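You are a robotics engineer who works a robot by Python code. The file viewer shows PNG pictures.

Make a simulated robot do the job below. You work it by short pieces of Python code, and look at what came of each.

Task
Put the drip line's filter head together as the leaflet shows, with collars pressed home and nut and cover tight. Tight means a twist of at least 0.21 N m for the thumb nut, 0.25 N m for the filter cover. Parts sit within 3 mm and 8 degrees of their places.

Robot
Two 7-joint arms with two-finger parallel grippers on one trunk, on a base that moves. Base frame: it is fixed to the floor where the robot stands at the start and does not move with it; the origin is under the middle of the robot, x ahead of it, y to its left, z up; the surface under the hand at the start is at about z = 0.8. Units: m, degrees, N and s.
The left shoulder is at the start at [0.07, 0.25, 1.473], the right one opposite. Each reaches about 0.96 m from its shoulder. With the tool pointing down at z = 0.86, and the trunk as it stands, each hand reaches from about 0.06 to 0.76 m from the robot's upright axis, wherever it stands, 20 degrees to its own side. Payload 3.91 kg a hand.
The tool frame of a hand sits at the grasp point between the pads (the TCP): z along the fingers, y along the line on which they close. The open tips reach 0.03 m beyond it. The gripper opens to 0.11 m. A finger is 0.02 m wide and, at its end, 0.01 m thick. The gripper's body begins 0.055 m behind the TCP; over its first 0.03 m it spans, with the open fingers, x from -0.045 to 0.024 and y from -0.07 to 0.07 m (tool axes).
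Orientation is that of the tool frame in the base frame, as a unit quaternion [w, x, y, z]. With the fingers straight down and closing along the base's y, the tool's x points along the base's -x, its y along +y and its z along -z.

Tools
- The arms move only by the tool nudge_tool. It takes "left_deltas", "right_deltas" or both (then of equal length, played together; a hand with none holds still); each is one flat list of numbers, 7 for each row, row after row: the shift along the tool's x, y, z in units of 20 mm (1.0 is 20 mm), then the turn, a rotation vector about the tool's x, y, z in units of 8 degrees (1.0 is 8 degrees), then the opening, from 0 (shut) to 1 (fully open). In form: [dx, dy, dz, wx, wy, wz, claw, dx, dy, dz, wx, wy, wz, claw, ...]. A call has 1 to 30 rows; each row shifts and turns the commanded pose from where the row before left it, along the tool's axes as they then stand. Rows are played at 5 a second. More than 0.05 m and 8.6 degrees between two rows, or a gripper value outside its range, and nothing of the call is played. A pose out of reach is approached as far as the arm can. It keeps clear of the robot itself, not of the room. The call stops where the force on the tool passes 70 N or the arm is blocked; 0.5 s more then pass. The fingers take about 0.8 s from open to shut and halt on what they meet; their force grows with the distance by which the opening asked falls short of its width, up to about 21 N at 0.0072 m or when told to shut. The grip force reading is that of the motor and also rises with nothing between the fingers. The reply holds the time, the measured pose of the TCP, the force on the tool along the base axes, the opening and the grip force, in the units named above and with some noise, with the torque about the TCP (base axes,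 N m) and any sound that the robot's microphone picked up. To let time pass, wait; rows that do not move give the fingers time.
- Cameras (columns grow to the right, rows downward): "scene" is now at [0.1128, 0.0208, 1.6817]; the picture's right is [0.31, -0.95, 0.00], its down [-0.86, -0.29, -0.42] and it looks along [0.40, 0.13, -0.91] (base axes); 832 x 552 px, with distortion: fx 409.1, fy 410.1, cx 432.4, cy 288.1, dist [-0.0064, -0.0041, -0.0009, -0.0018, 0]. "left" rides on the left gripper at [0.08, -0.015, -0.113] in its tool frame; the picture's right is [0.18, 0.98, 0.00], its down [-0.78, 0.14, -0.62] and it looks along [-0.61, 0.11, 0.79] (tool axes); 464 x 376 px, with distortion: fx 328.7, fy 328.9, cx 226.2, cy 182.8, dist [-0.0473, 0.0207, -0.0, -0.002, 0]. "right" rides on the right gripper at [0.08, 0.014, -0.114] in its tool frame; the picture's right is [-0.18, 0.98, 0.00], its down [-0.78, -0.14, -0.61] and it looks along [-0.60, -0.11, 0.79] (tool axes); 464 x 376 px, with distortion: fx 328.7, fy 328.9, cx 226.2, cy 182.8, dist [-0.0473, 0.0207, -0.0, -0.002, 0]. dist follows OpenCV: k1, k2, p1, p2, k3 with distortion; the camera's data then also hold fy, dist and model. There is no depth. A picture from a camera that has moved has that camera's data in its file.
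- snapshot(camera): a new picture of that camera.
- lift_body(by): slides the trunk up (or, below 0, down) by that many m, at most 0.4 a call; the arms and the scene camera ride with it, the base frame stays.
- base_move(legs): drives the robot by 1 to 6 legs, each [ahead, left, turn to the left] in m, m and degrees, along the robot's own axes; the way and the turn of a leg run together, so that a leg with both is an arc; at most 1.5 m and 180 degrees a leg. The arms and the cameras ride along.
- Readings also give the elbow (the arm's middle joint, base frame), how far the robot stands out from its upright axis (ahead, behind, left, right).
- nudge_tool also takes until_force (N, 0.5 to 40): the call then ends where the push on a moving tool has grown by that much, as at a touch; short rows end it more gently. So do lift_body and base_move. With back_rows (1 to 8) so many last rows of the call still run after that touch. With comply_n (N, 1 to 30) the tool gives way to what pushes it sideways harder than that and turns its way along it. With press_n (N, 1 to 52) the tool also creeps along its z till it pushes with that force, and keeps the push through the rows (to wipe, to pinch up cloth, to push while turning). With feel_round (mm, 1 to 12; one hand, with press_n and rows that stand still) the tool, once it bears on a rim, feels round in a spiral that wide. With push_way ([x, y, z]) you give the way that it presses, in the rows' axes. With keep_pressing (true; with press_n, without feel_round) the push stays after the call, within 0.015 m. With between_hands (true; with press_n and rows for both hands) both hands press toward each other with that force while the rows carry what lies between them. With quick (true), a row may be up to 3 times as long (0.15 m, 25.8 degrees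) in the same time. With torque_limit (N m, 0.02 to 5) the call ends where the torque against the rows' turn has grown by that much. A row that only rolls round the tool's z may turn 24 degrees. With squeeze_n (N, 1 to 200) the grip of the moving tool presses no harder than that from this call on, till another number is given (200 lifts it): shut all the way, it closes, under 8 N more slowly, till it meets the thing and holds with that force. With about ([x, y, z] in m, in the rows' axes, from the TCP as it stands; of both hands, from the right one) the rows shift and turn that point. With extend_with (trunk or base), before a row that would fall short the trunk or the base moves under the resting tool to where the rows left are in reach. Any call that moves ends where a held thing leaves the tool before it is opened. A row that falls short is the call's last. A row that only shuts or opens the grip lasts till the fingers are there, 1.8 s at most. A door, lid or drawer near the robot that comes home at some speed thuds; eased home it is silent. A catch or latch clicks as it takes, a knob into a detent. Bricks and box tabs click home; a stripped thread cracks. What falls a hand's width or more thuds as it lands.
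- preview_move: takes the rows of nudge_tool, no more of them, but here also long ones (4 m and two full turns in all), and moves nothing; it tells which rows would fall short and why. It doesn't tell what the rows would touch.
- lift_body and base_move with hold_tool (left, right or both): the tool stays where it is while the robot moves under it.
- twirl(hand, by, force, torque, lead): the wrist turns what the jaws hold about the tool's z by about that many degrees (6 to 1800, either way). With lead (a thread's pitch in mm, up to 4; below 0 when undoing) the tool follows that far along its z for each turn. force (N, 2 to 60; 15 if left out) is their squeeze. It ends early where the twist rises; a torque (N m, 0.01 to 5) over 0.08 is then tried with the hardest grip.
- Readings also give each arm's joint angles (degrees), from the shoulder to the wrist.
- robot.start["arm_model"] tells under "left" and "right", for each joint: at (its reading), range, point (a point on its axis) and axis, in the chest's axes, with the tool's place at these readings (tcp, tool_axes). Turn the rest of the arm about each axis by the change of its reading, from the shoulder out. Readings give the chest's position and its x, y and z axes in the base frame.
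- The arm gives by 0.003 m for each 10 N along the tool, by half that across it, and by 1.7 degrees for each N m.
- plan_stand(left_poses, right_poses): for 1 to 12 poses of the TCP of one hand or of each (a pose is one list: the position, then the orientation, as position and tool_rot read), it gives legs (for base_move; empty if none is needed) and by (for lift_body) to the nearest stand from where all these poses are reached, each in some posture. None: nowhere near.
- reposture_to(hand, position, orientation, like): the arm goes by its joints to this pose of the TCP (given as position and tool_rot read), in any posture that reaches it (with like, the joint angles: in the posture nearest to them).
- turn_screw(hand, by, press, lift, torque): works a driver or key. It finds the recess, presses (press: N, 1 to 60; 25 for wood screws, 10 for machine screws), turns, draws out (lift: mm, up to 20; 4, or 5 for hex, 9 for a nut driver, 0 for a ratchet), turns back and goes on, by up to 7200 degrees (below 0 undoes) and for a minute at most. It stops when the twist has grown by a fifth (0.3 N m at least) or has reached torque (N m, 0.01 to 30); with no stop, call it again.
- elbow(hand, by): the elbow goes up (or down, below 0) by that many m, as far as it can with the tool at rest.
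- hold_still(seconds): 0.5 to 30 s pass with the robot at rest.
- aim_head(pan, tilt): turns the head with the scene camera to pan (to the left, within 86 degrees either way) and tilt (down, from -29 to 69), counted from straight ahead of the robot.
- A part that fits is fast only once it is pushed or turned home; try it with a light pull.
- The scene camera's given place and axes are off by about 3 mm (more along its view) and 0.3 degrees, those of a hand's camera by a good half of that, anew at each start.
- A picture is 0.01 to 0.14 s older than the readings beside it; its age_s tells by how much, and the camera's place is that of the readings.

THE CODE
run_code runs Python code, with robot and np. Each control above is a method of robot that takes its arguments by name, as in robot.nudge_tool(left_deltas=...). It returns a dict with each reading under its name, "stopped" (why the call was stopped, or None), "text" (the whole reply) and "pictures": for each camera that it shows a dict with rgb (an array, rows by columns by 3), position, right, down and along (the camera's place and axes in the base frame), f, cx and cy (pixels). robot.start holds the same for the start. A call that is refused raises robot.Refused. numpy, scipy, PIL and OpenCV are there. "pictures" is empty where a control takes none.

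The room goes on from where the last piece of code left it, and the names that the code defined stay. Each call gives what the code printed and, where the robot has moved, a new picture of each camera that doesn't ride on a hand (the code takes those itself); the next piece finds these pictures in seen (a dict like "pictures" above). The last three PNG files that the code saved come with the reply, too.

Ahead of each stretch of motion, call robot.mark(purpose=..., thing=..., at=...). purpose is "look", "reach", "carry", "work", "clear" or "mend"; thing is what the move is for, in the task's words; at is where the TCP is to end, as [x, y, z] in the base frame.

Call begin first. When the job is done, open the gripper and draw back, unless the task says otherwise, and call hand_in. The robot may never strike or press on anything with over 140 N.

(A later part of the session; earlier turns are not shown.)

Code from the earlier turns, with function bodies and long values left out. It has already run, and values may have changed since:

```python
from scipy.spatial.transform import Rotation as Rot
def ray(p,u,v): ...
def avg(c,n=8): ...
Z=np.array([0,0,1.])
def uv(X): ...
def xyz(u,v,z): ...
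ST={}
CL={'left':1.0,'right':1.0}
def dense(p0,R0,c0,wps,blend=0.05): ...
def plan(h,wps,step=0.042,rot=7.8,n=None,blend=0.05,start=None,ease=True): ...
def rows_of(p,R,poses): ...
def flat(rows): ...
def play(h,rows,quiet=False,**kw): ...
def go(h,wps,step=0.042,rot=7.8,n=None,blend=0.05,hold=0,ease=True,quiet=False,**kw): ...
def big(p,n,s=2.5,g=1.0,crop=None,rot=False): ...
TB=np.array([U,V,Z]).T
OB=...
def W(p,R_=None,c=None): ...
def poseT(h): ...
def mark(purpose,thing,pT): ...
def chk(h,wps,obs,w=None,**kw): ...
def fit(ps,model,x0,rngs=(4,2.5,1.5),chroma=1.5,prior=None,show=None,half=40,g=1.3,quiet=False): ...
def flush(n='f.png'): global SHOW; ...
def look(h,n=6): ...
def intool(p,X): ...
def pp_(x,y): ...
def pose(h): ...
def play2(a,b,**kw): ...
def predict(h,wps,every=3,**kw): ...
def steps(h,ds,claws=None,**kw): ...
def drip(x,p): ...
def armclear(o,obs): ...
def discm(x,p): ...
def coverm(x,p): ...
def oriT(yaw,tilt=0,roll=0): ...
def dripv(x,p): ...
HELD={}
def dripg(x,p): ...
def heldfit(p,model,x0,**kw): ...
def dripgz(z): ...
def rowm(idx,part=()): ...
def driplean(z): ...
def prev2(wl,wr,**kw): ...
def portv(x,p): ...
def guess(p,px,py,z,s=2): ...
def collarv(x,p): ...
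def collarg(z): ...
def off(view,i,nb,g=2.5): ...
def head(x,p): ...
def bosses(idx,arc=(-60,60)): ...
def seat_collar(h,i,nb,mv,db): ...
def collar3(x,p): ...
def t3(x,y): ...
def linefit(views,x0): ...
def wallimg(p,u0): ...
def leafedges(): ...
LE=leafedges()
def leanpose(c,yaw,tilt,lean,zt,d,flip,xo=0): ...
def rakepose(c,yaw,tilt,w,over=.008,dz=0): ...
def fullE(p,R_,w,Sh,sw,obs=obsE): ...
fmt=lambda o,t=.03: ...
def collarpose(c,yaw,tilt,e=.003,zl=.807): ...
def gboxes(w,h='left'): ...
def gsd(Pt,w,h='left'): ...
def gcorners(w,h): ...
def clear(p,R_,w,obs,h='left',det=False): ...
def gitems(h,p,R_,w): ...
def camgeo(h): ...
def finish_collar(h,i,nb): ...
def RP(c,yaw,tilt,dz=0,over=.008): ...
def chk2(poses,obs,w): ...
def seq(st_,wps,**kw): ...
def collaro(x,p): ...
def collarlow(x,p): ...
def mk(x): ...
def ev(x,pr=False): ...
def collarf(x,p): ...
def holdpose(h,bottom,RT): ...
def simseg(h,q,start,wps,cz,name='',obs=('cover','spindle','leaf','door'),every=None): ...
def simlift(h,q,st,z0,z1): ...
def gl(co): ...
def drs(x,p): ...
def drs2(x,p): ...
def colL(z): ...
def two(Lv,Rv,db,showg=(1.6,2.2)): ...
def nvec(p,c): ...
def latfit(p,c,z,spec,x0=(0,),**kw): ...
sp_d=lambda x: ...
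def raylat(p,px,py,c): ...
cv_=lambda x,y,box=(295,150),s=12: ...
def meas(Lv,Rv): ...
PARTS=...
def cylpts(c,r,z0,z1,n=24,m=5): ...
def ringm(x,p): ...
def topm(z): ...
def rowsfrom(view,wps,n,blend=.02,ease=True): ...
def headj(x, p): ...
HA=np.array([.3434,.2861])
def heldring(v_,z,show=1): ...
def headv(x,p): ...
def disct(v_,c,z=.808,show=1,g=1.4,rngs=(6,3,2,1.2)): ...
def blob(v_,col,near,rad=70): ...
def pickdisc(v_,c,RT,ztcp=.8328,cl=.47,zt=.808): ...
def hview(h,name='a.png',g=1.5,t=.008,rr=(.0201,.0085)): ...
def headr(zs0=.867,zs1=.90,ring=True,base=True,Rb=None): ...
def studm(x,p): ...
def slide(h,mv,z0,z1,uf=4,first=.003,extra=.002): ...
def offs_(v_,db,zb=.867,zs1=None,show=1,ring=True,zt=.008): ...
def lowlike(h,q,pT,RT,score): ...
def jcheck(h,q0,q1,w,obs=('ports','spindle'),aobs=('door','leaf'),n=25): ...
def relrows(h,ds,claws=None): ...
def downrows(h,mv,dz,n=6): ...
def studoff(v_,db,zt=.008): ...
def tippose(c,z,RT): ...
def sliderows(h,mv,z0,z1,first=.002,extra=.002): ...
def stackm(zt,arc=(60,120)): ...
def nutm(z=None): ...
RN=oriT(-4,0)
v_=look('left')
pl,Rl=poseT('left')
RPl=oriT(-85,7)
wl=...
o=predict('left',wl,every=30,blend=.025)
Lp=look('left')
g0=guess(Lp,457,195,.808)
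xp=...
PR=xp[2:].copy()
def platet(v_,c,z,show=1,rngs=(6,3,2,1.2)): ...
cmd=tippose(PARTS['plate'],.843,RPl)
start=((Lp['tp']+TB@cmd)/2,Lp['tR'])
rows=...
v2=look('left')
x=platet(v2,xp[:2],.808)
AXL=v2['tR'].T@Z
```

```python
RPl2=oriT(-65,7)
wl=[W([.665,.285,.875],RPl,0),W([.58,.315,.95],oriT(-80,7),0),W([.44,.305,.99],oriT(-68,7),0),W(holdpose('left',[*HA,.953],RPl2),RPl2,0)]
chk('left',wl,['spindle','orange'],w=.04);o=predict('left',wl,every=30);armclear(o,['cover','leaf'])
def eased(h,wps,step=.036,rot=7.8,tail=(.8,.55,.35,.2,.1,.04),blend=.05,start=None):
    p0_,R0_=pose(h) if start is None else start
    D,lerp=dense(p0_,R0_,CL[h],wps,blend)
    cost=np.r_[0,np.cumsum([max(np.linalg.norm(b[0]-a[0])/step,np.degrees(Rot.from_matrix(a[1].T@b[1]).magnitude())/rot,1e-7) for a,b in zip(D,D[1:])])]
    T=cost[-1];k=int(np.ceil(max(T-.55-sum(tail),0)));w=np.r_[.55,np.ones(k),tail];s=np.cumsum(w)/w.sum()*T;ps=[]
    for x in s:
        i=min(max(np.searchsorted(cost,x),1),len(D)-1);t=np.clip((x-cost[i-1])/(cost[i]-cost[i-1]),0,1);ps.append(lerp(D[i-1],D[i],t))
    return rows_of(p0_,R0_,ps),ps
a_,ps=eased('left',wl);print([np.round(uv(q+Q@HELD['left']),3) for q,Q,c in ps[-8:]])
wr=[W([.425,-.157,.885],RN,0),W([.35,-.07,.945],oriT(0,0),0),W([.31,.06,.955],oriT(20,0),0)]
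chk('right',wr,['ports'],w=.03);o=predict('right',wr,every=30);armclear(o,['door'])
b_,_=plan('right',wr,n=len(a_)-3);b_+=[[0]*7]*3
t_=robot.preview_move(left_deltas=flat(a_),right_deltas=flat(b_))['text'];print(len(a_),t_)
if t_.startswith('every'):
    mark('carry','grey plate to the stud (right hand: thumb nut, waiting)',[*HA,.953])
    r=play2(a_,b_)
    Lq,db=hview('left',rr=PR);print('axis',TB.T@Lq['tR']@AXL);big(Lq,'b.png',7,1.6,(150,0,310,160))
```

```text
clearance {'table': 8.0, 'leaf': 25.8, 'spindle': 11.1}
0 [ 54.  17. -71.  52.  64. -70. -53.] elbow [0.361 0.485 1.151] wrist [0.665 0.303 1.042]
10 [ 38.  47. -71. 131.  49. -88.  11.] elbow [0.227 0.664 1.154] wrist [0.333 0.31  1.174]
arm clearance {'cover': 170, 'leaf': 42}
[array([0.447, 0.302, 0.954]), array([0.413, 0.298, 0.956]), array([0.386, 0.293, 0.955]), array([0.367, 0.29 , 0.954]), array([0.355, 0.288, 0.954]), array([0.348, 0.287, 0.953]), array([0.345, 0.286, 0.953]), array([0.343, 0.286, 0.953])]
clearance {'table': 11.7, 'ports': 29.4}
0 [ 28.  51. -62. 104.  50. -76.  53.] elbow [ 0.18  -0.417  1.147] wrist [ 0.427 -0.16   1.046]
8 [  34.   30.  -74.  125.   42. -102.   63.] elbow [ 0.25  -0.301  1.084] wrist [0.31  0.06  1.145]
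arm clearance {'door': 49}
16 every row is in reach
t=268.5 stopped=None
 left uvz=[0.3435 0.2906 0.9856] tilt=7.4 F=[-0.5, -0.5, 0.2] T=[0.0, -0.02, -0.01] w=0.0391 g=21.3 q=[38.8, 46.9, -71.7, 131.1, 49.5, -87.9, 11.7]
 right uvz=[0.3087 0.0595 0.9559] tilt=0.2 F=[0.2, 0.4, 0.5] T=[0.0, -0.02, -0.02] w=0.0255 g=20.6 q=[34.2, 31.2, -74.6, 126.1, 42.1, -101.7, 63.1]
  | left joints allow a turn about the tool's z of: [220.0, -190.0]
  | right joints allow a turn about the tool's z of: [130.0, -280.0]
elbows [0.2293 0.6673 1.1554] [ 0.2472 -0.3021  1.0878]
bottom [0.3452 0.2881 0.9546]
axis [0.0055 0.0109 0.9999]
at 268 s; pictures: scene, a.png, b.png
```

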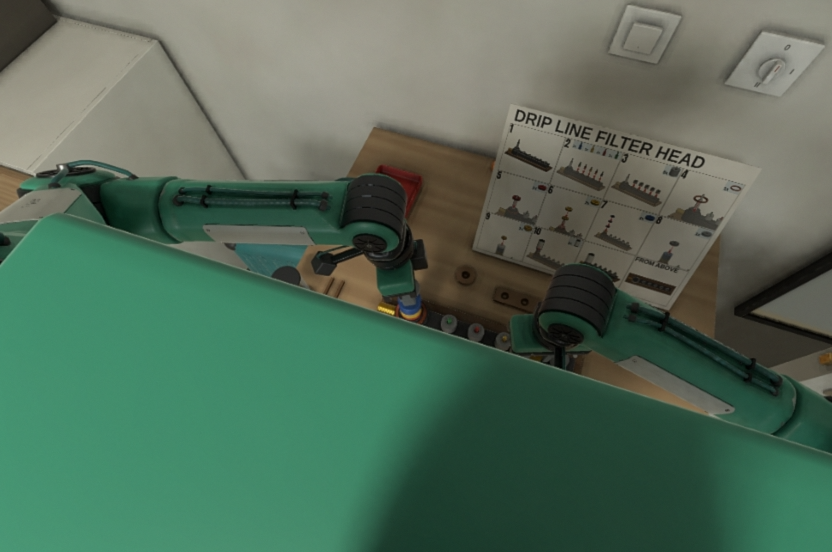

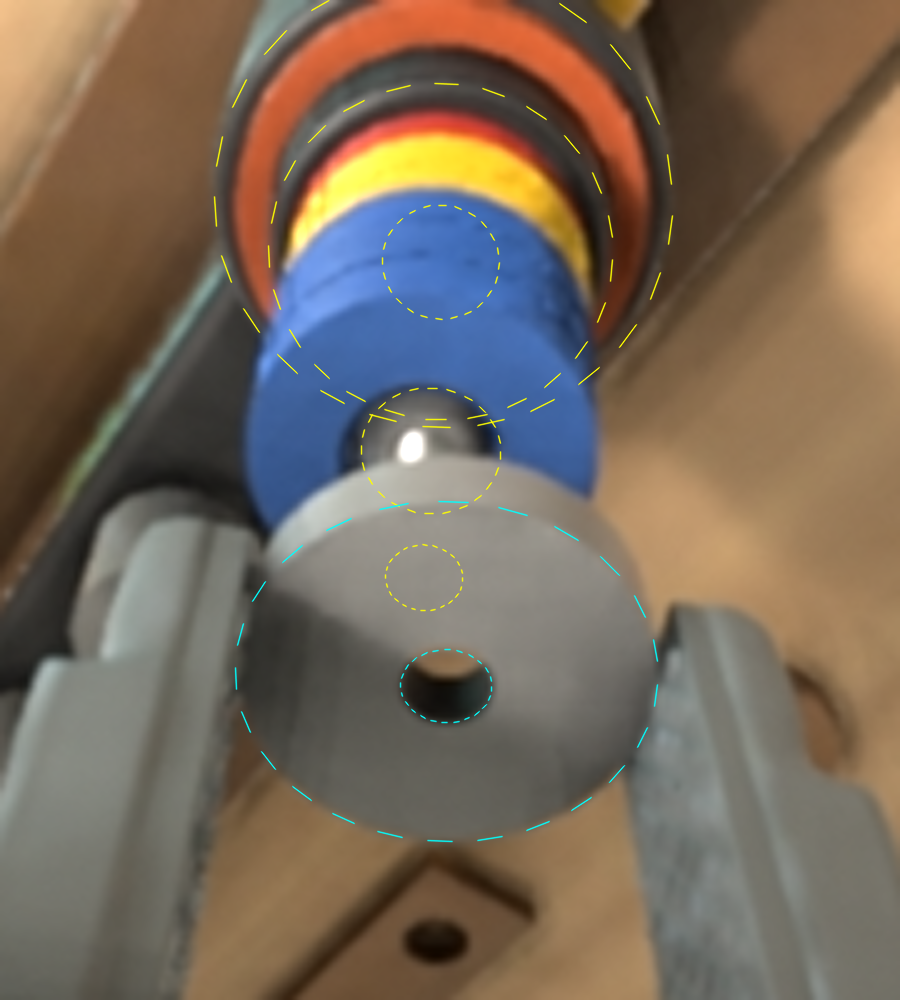

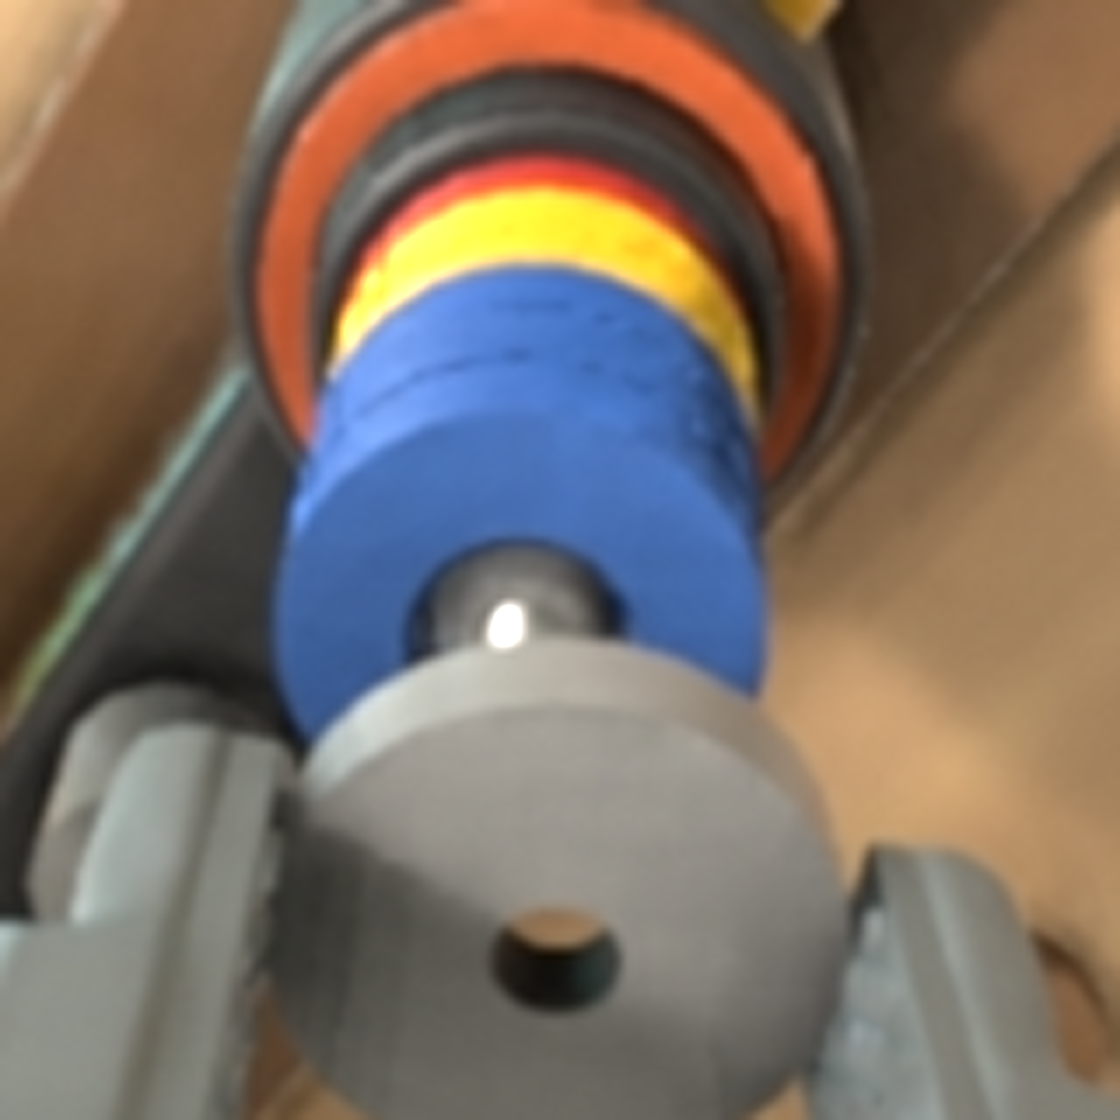

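```python
ZT=.9207
def topdisc(x,p): return xyz(x[0],x[1],ZT),Z,[('c',.0203,0,[(60,110),(250,300)] if p is not v_ else [(130,230)]),('c',.0091,0,(-80,80))]
def bluey(x,p): return xyz(x[0],x[1],0),Z,[('c',.0203,.8938,(-55,55)),('s',.0203,.896,.0203,.910)]
def neckm(x,p): return xyz(x[0],x[1],0),Z,[('c',.0235,.8665,(-80,80)),('c',.0327,.8524,[(45,100),(260,315)])]
def allm(x,p): return [neckm(x,p),bluey(x,p)]
def trio(p,c):
    return [fit(p,m_,c,rngs=(3,2,1.2),show=1,g=1.7,chroma=2) for m_ in (topdisc,bluey,neckm)]
s_=fit(v_,studm,HA,rngs=(6,3,2,1.2),g=1.6,chroma=2,half=25)
T0=trio(v_,s_);OFF=[s_-t for t in T0];print('stud minus',np.round(np.array(OFF)*1000,2))
T1=trio(Lq,(.3428,.2855));b=platet(Lq,db[:2],db[2]+.008,show=0,rngs=(2,1.2));print(np.round([(t+o_-b)*1000 for t,o_ in zip(T1,OFF)],2));flush()
```

```text
fit [0.3432 0.284 ] med res 0.00
fit [0.3421 0.2843] med res 0.00
fit [0.3428 0.2845] med res 0.00
fit [0.343  0.2848] med res 0.00
stud minus [[ 1.13 -0.34]
 [ 0.47 -0.51]
 [ 0.25 -0.84]]
fit [0.3421 0.2861] med res 0.00
fit [0.3426 0.2861] med res 0.04
fit [0.3431 0.2862] med res 0.01
fit [0.3453 0.2882] med res 0.05
[[-2.06 -2.48]
 [-2.21 -2.62]
 [-1.95 -2.8 ]]
at 268 s; pictures: f.png
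```

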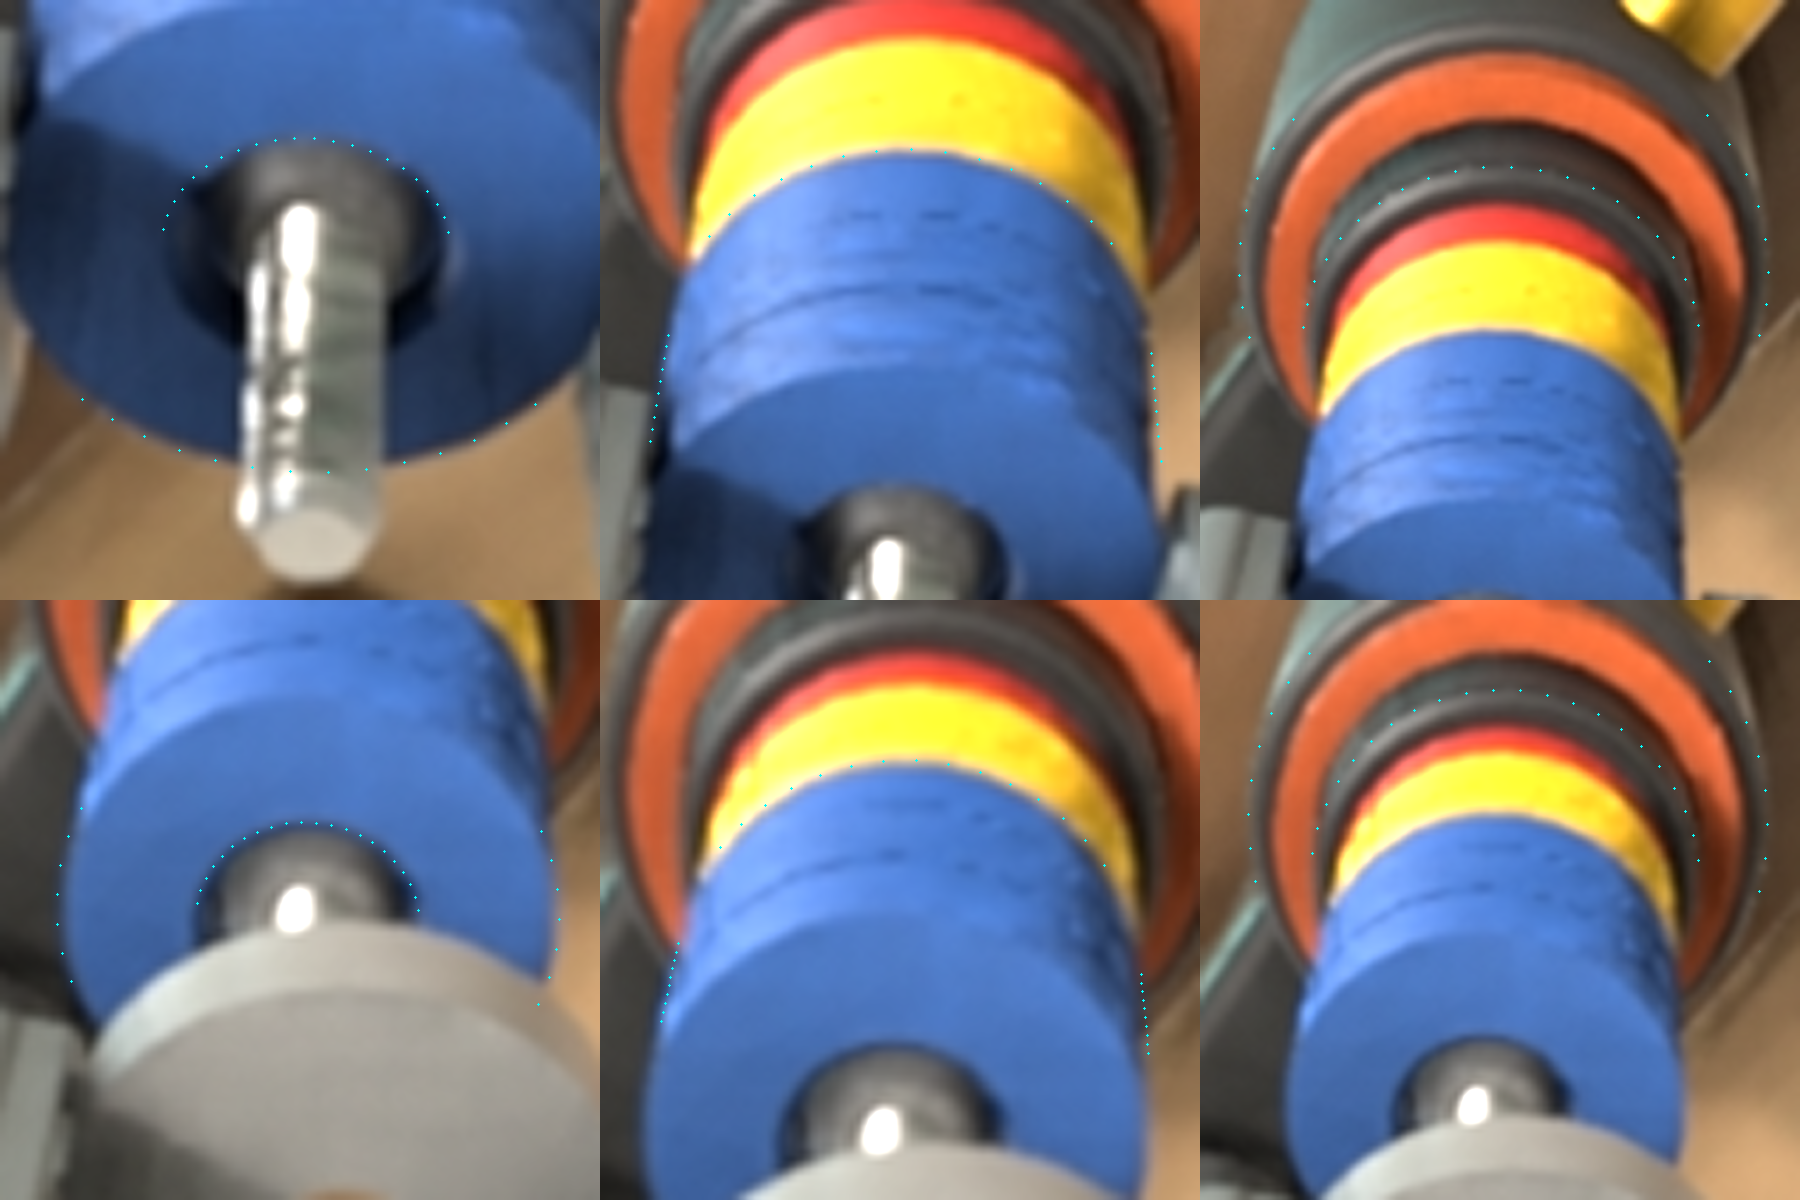

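```python
r=steps('left',[[-.0012,-.0012,-.002],[-.0007,-.0008,-.002],[0,0,-.0012],[0,0,-.0006]],until_force=3)
OFF=[o_-np.array([.00025,-.00055]) for o_ in OFF]
def plateoff():
    Lq,db=hview('left',rr=PR);T1=trio(Lq,(.3428,.2855));b=platet(Lq,db[:2],db[2]+.008,show=0,rngs=(2,1.2));m_=np.array([(t+o_-b) for t,o_ in zip(T1,OFF)]);print(np.round(m_*1000,2));flush();return Lq,db,np.median(m_,0)
Lq2,db,mv=plateoff()
```

```text
t=269.5 stopped=None
 left uvz=[0.3412 0.2881 0.9803] tilt=7.4 F=[-0.4, 0.4, 0.2] T=[0.03, -0.01, 0.02] w=0.0391 g=21.7 q=[38.2, 46.6, -72.2, 130.7, 48.5, -87.5, 11.8]
  | left joints allow a turn about the tool's z of: [220.0, -190.0]
bottom [0.343  0.2862 0.9487]
fit [0.3422 0.2863] med res 0.00
fit [0.3428 0.2865] med res 0.04
fit [0.3429 0.2844] med res 0.00
fit [0.343  0.2862] med res 0.06
[[ 0.08  0.23]
 [-0.03  0.32]
 [-0.17 -2.08]]
at 270 s; pictures: scene, a.png, f.png
```

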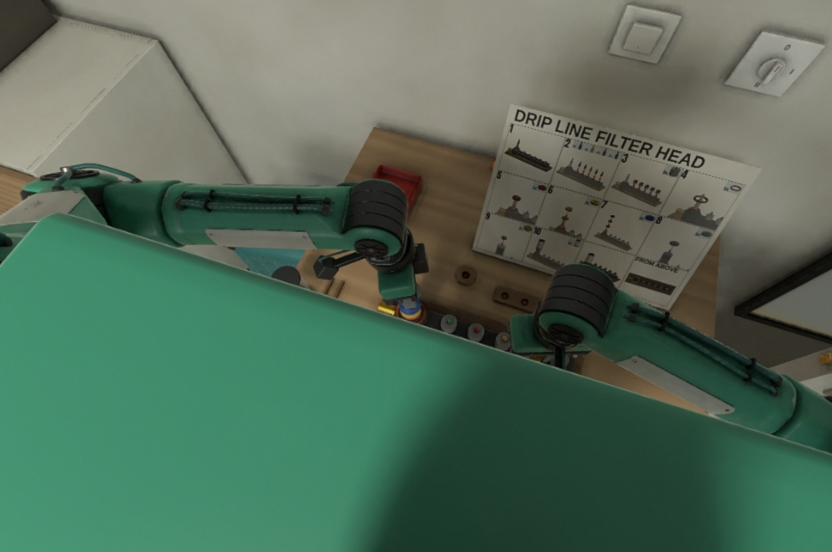

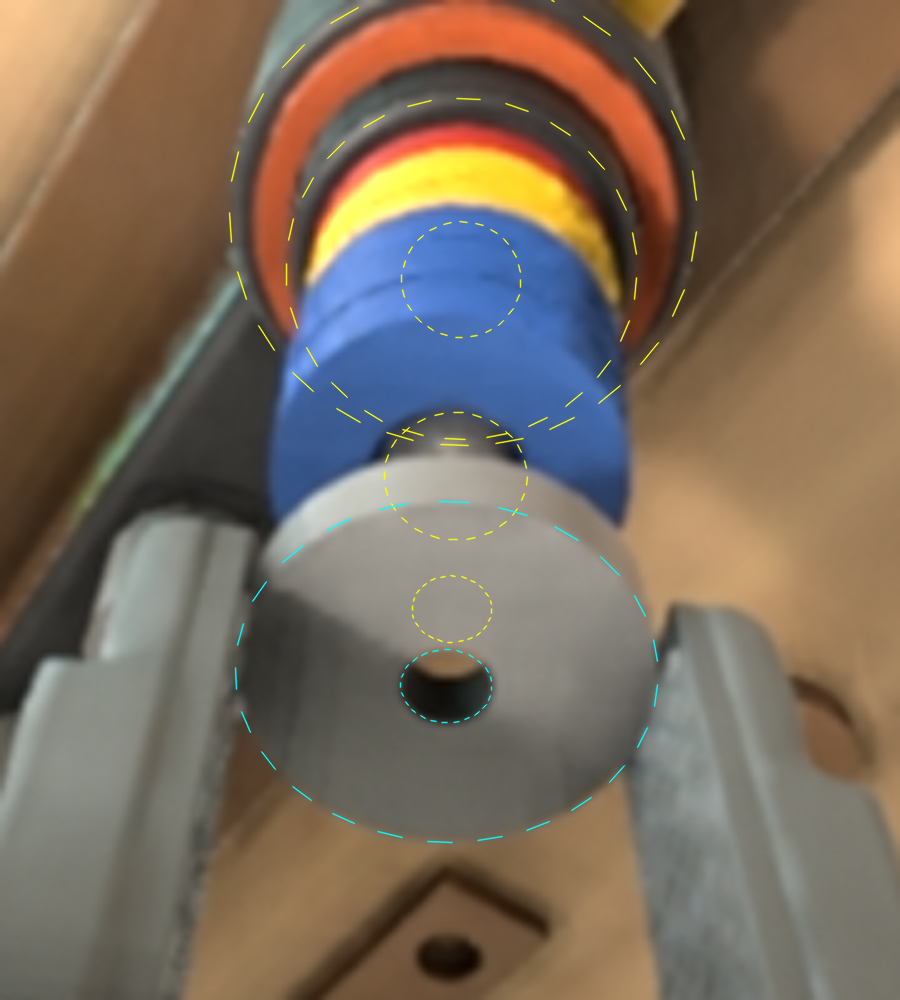

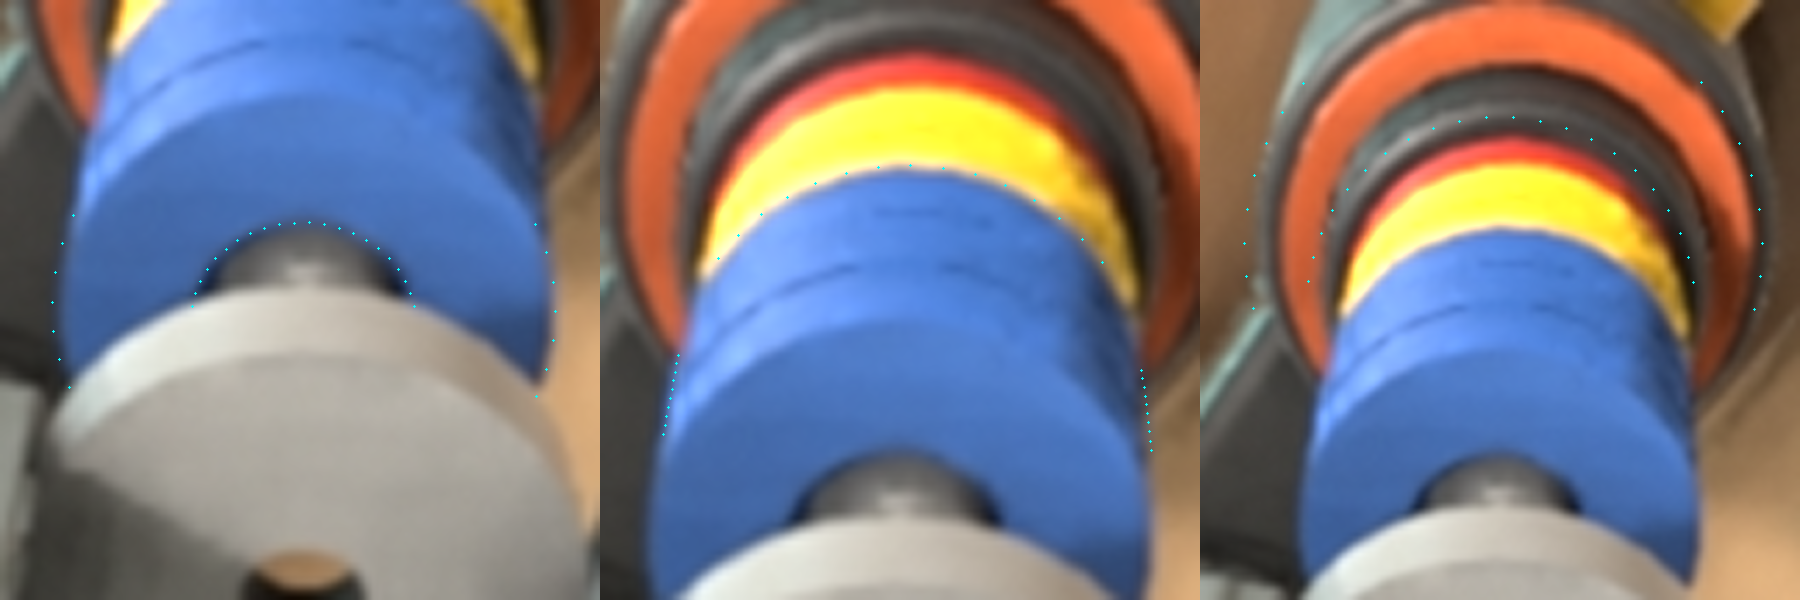

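```python
r=steps('left',[[0,.0002,-.002],[0,0,-.002],[0,0,-.002],[0,0,-.003]]+[[0,0,-.004]]*4+[[0,0,-.002],[0,0,-.002]],until_force=5)
v3=look('left');db=uv(v3['tp']+v3['tR']@HELD['left']);print('bottom',db);big(v3,'b.png',7,1.5,(150,30,310,190))
```

```text
t=272.3 stopped=stopped in row 10 (left hand): the force on the tool changed by as much as was asked; the commanded pose now lies on the row's line, as far along as the tool got
 left uvz=[0.3415 0.2878 0.9526] tilt=7.4 F=[0.3, 0.7, -0.1] T=[0.01, -0.03, -0.03] w=0.0391 g=20.7 q=[36.2, 46.3, -73.6, 127.9, 45.7, -84.6, 10.6]
  | left joints allow a turn about the tool's z of: [220.0, -230.0]
  | stopped in row 10 (left hand): the force on the tool changed by as much as was asked; the commanded pose now lies on the row's line, as far along as the tool got
bottom [0.3422 0.2847 0.9212]
at 272 s; pictures: scene, b.png
```

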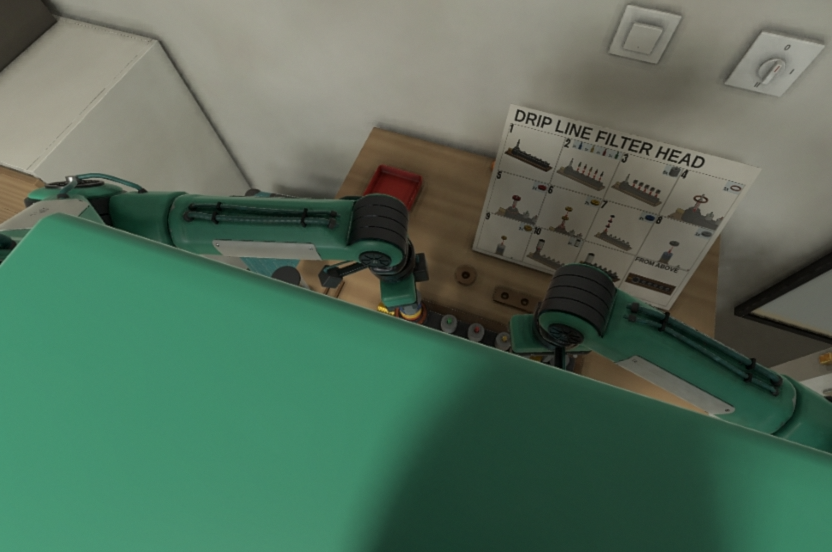

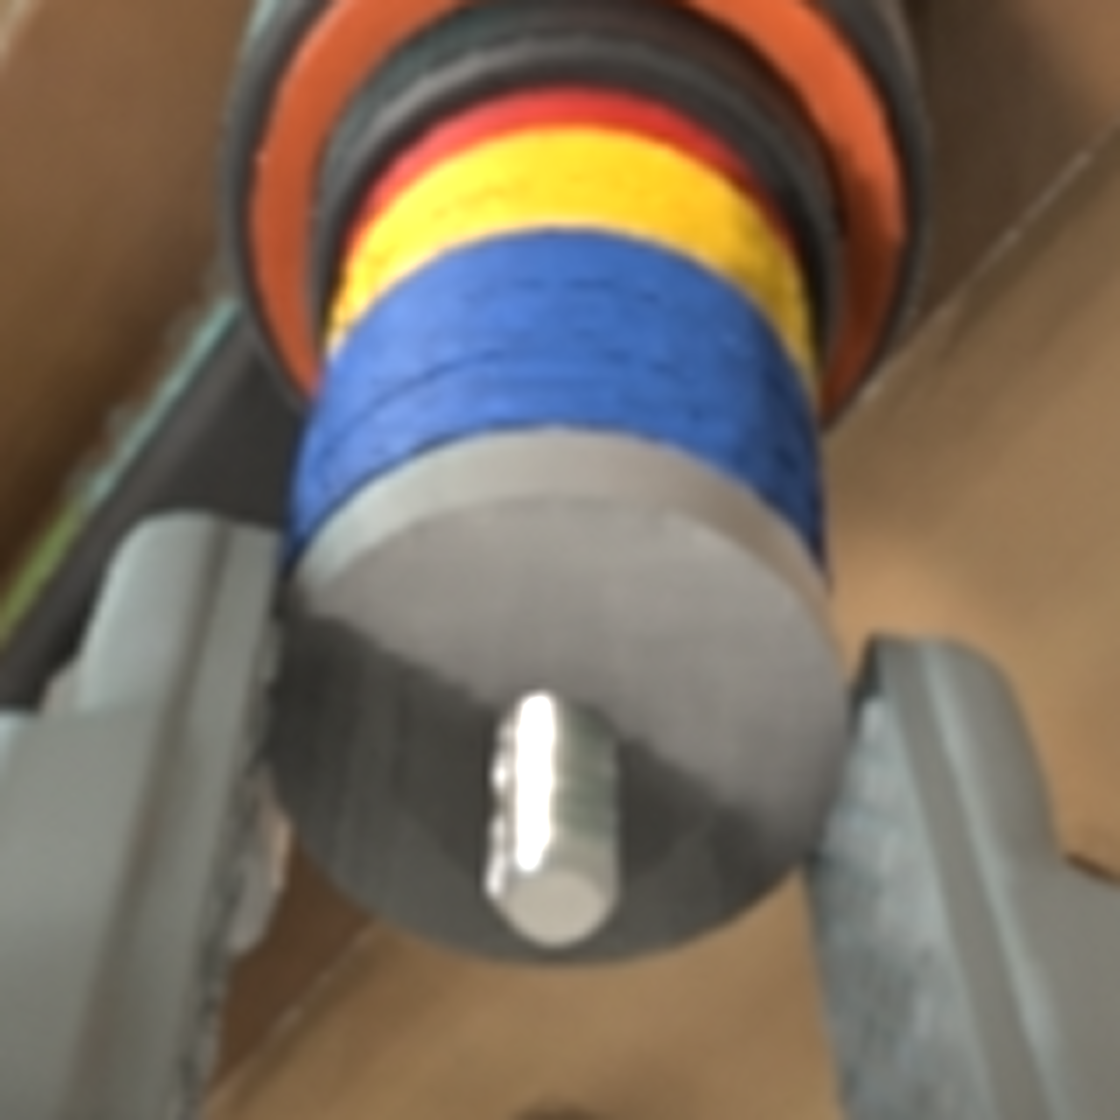

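```python
pl,Rl=poseT('left')
mark('clear','grey plate on the stud',[*pl[:2],.997])
r=play('left',[[0]*6+[.47]])
S9=avg('scene',6)
def onwall(p,px,py,u0=.825):
    o=uv(np.array(p['position']));d=uv(ray(p,px,py));return o+d*(u0-o[0])/d[0]
print('cabinet corner',onwall(S9,160,42),onwall(S9,250,187))
big(S9,'a.png',2,1.5)
OB['stack']=np.vstack([cylpts(HA,.0205,.867,.929,24,7)])
for yw in (-65,-90):
    RC=oriT(yw,0)
    wl=[W([*pl[:2],1.0],Rl,.5),W([.325,.45,.99],RC,.7),W([*PARTS['cover'],.965],RC,.72),W([*PARTS['cover'],.885],RC,.72)]
    o=predict('left',wl,every=3,blend=.025)
```

```text
t=273.4 stopped=None
 left uvz=[0.342  0.2877 0.9521] tilt=7.4 F=[-0.2, 0.2, -0.4] T=[-0.01, 0.02, -0.02] w=0.0519 g=0.1 q=[36.2, 46.1, -73.6, 127.8, 45.7, -84.6, 10.5]
  | left_mean force: [0.03, 0.02, -0.08]
  | right_mean force: [0.09, -0.12, -0.45]
  | left joints allow a turn about the tool's z of: [220.0, -230.0]
cabinet corner [0.825  1.1396 0.8966] [0.825  1.1427 0.3161]
0 [ 38.  47. -72. 129.  48. -86.  11.] elbow [0.225 0.665 1.152] wrist [0.332 0.31  1.163]
3 [ 38.  63. -69. 133.  55. -83.   2.] elbow [0.17  0.734 1.223] wrist [0.327 0.401 1.183]
6 [ 34.  79. -70. 128.  59. -69. -12.] elbow [0.101 0.775 1.3  ] wrist [0.32  0.511 1.158]
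9 [ 28.  74. -74. 118.  52. -61. -13.] elbow [0.11  0.765 1.264] wrist [0.319 0.525 1.075]
0 [ 38.  47. -72. 129.  48. -86.  11.] elbow [0.225 0.665 1.152] wrist [0.332 0.31  1.163]
3 [ 40.  63. -72. 133.  56. -82. -13.] elbow [0.174 0.735 1.229] wrist [0.329 0.401 1.183]
6 [ 37.  79. -74. 128.  59. -68. -36.] elbow [0.104 0.775 1.304] wrist [0.32  0.511 1.158]
9 [ 32.  74. -78. 118.  53. -60. -38.] elbow [0.114 0.765 1.269] wrist [0.319 0.525 1.075]
at 273 s; pictures: scene, a.png
```

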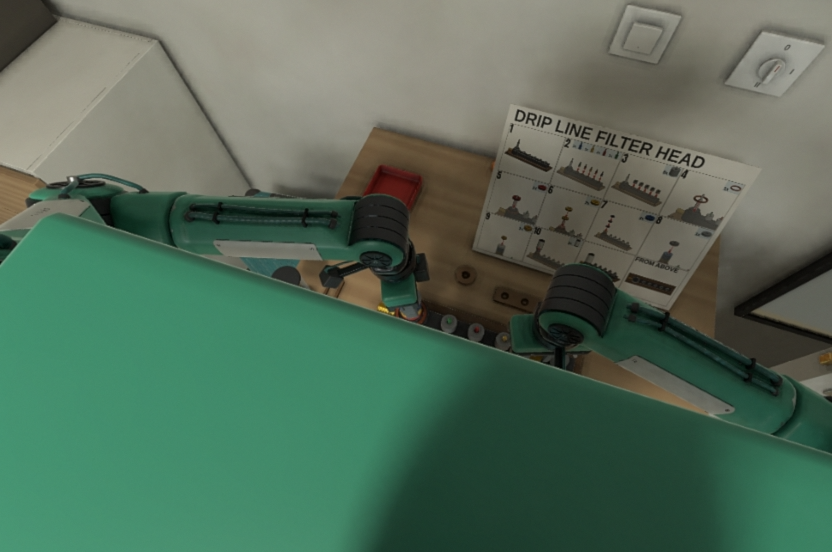

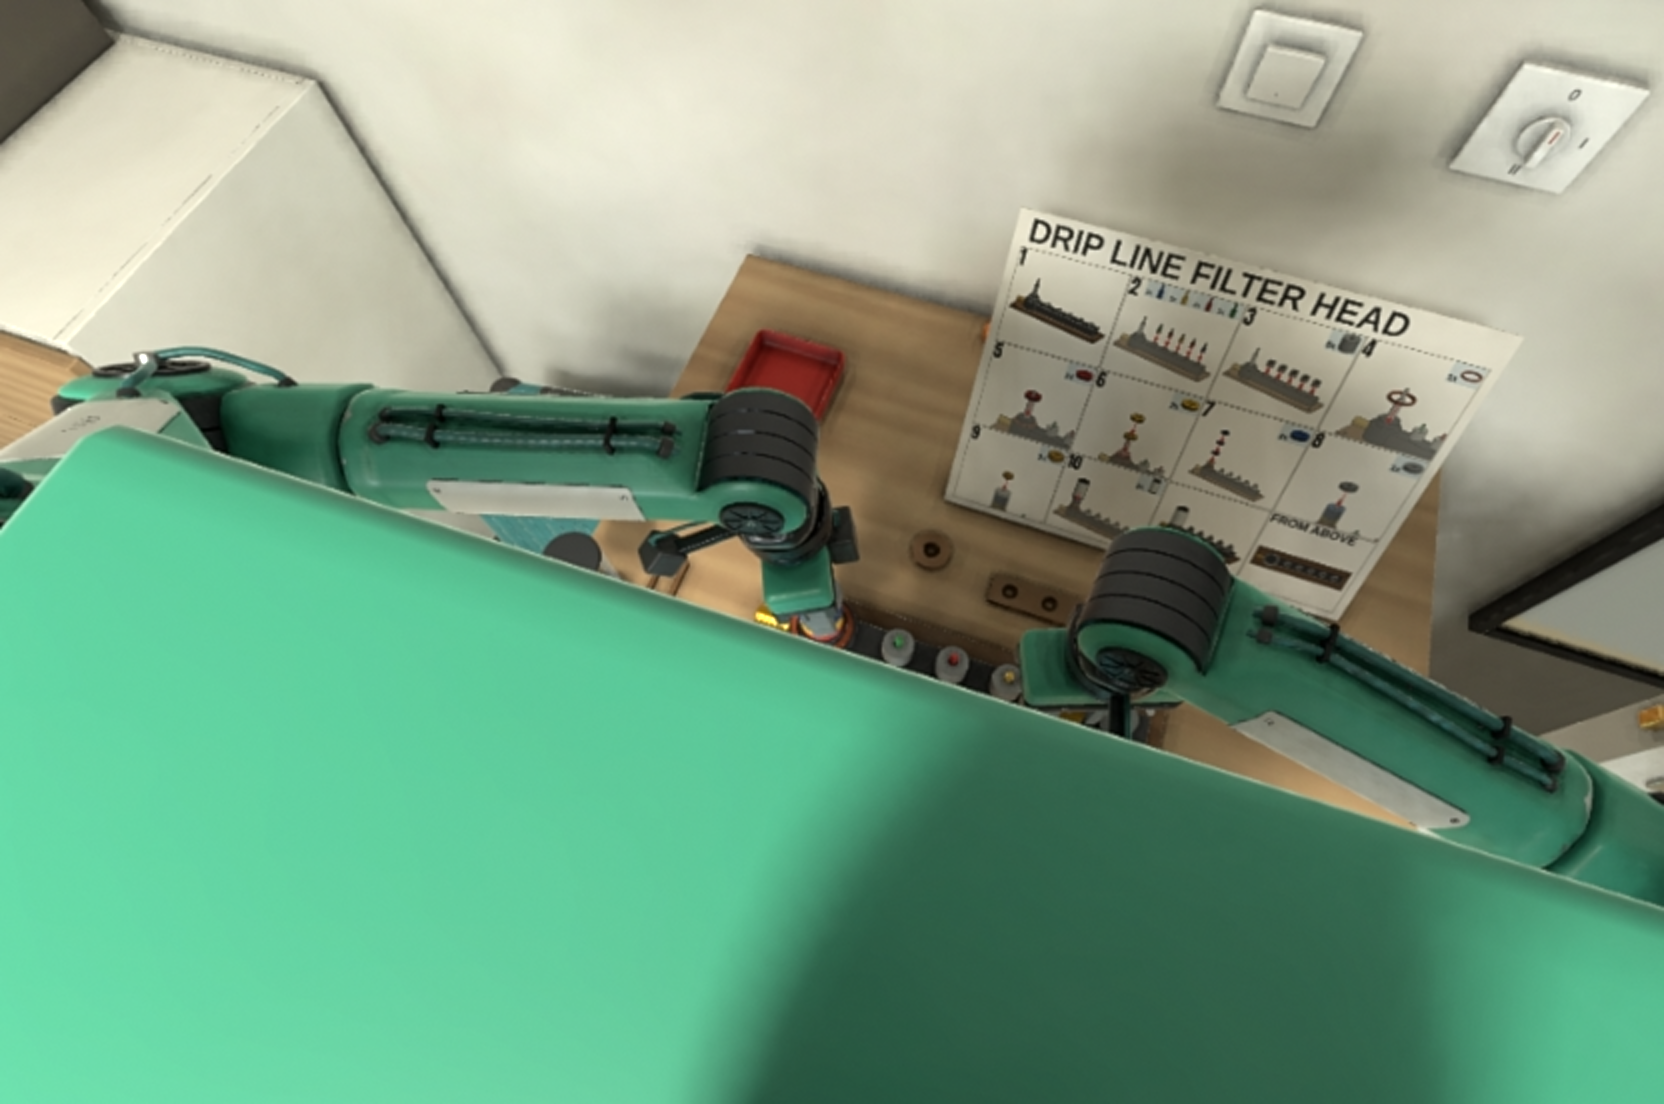

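```python
RC=oriT(-65,0)
wl=[W([*pl[:2],1.0],Rl,.5),W([.325,.45,.99],RC,.7),W([*PARTS['cover'],.968],RC,.72)]
chk('left',wl,['spindle','cover','stack'],blend=.025)
a_,_=plan('left',wl,blend=.025,step=.036)
RRn=oriT(80,0)
wr=[W([.33,.19,.988],oriT(65,0),0),W(holdpose('right',[.3428,.2868,.954],RRn),RRn,0)]
b_,ps=eased('right',wr);print([np.round(uv(q+Q@HELD['right']),3) for q,Q,c in ps[-8:]]);b_=[[0]*7]*2+b_
o=predict('right',wr,every=30);armclear(o,['door'])
n_=max(len(a_),len(b_));a_+=[[0]*6+[.72]]*(n_-len(a_));b_+=[[0]*7]*(n_-len(b_))
t_=robot.preview_move(left_deltas=flat(a_),right_deltas=flat(b_))['text'];print(len(a_),t_)
if t_.startswith('every'):
    mark('carry','thumb nut to the stud (left hand: over the filter cover)',[*HA,.975])
    r=play2(a_,b_)
    Rn4,db=hview('right',t=.014,rr=(.0136,.0041));print('axis',TB.T@Rn4['tR'][:,2])
    Lc1=look('left');big(Lc1,'b.png',2.5,1.4)
```

```text
clearance {'spindle': 19.0, 'cover': 26.8, 'stack': 5.0}
[array([0.329, 0.184, 0.952]), array([0.333, 0.217, 0.954]), array([0.337, 0.244, 0.954]), array([0.34 , 0.263, 0.954]), array([0.341, 0.275, 0.954]), array([0.342, 0.282, 0.954]), array([0.343, 0.285, 0.954]), array([0.343, 0.287, 0.954])]
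0 [  36.   29.  -75.  124.   43. -102.   60.] elbow [ 0.259 -0.291  1.086] wrist [0.311 0.071 1.149]
9 [ 52.  -2. -86.  98.  53. -99.  15.] elbow [ 0.36  -0.081  1.13 ] wrist [0.343 0.287 1.177]
arm clearance {'door': 60}
15 every row is in reach
t=277.5 stopped=None
 left uvz=[0.317  0.5246 0.9672] tilt=0.3 F=[0.2, 1.3, 0.2] T=[0.01, -0.01, -0.02] w=0.0789 g=0.0 q=[31.5, 80.8, -68.4, 128.7, 59.2, -68.0, -12.6]
 right uvz=[0.3419 0.285  0.9861] tilt=0.1 F=[0.6, -0.1, -1.0] T=[-0.02, -0.03, 0.01] w=0.0255 g=21.1 q=[52.0, -1.0, -86.1, 99.5, 52.6, -99.5, 15.9]
  | left joints allow a turn about the tool's z of: [160.0, -180.0]
  | right joints allow a turn about the tool's z of: [170.0, -200.0]
elbows [0.0941 0.7802 1.3041] [ 0.3623 -0.0849  1.1267]
bottom [0.3415 0.2855 0.9533]
axis [ 0.0014 -0.0008 -1.    ]
at 277 s; pictures: scene, a.png, b.png
```

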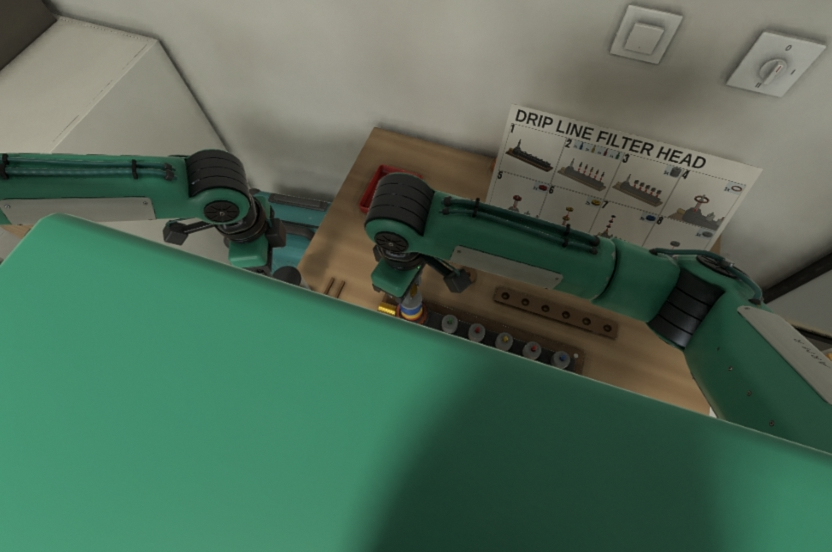

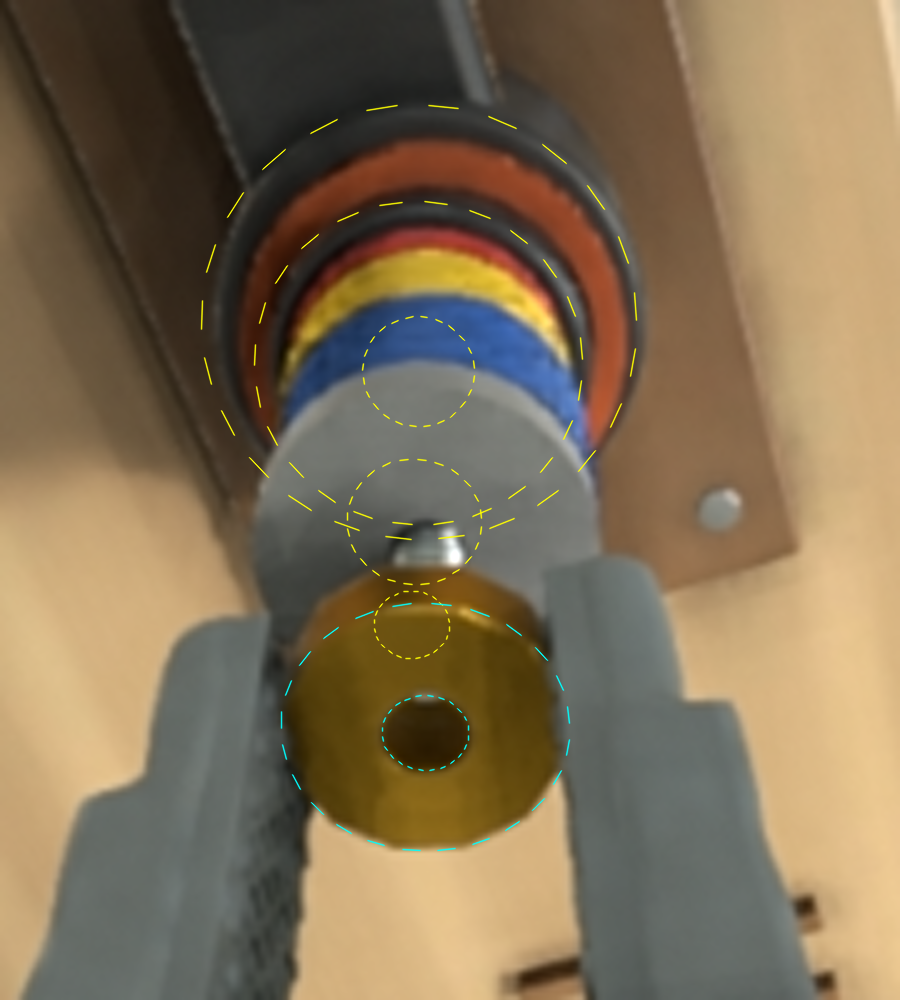

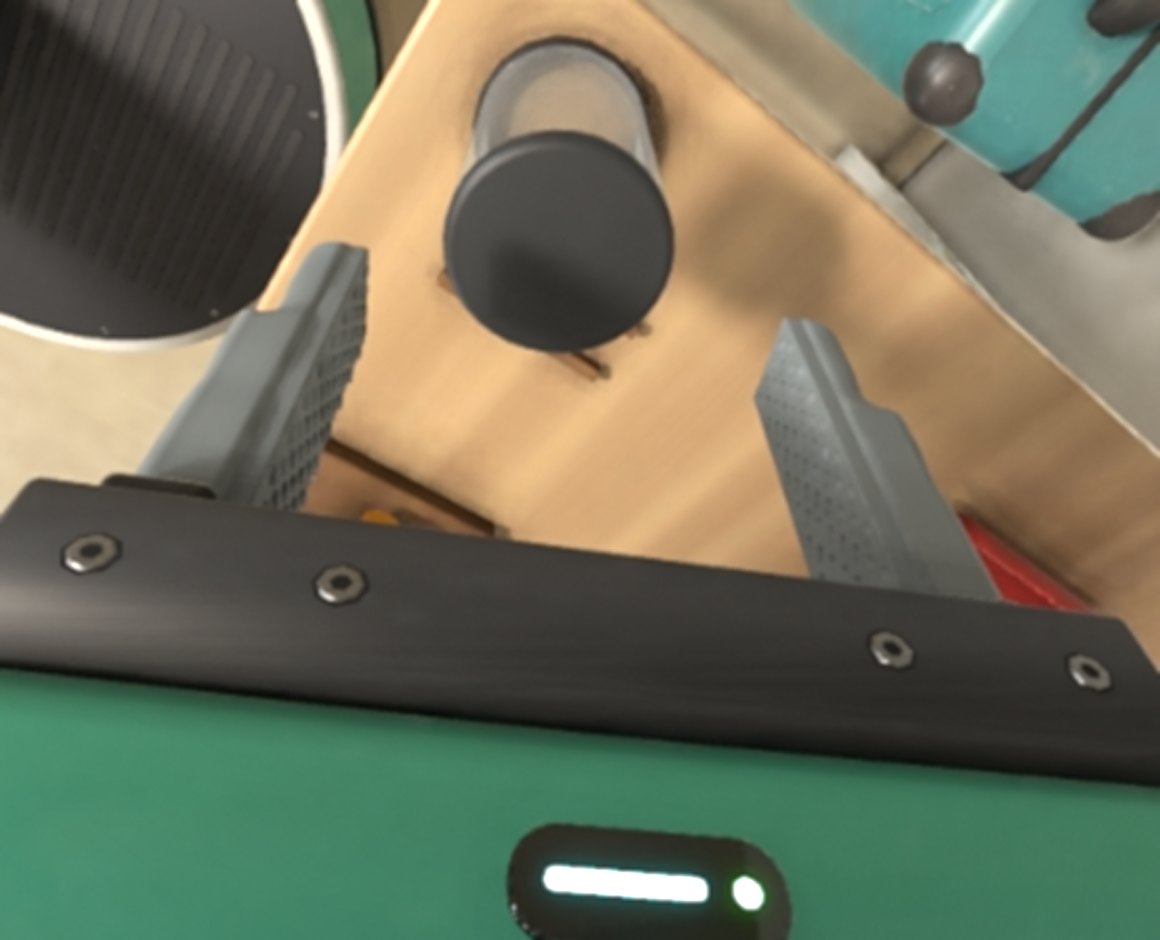

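```python
ZP=.929
def platem(x,p): return xyz(x[0],x[1],0),Z,[('c',.02,ZP-.008,(-60,60)),('c',.02,ZP,[(70,110),(250,290)]),('c',.0043,ZP,(-60,60))]
def nutoff(v_,db,show=1):
    a=fit(v_,platem,(.3425,.2868),rngs=(4,2,1.2),show=show,g=1.7,chroma=2)
    a2=fit(v_,neckm,a,rngs=(2,1.2),show=show,g=2)
    b=fit(v_,lambda x,p:(xyz(x[0],x[1],db[2]+.014),Z,[('c',.0136,0,[(-50,50),(130,230)]),('c',.0041,0,'all')]),db[:2],rngs=(2,1.2),show=show,g=1.7,chroma=2.5)
    print('plate',(a-b)*1000,'neck',(a2-b)*1000);return a-b,a2-b
m1,m2=nutoff(Rn4,db)
g0=guess(Lc1,560,245,.90,s=2.5);print(g0)
xc=fit(Lc1,lambda x,p:(xyz(x[0],x[1],.8),Z,[('c',x[2],x[3],(80,280)),('c',x[4],0,(-70,70)),('s',x[5],.02,x[5],.06)]),[*g0,.028,.10,.028,.027],rngs=(5,3,2,1.2),show=1,g=1.5,prior=[.01,.01,.003,.01,.003,.003]);flush()
big(Lc1,'b.png',7,1.6,(160,5,290,150))
```

```text
fit [0.342  0.2861] med res 0.00
fit [0.3422 0.2868] med res 0.00
fit [0.3414 0.2856] med res 0.04
plate [0.5263 0.4688] neck [0.8008 1.189 ]
[0.3144 0.5236]
fit [0.3159 0.5206 0.0274 0.0965 0.029  0.0273] med res 0.06
at 277 s; pictures: f.png, b.png
```

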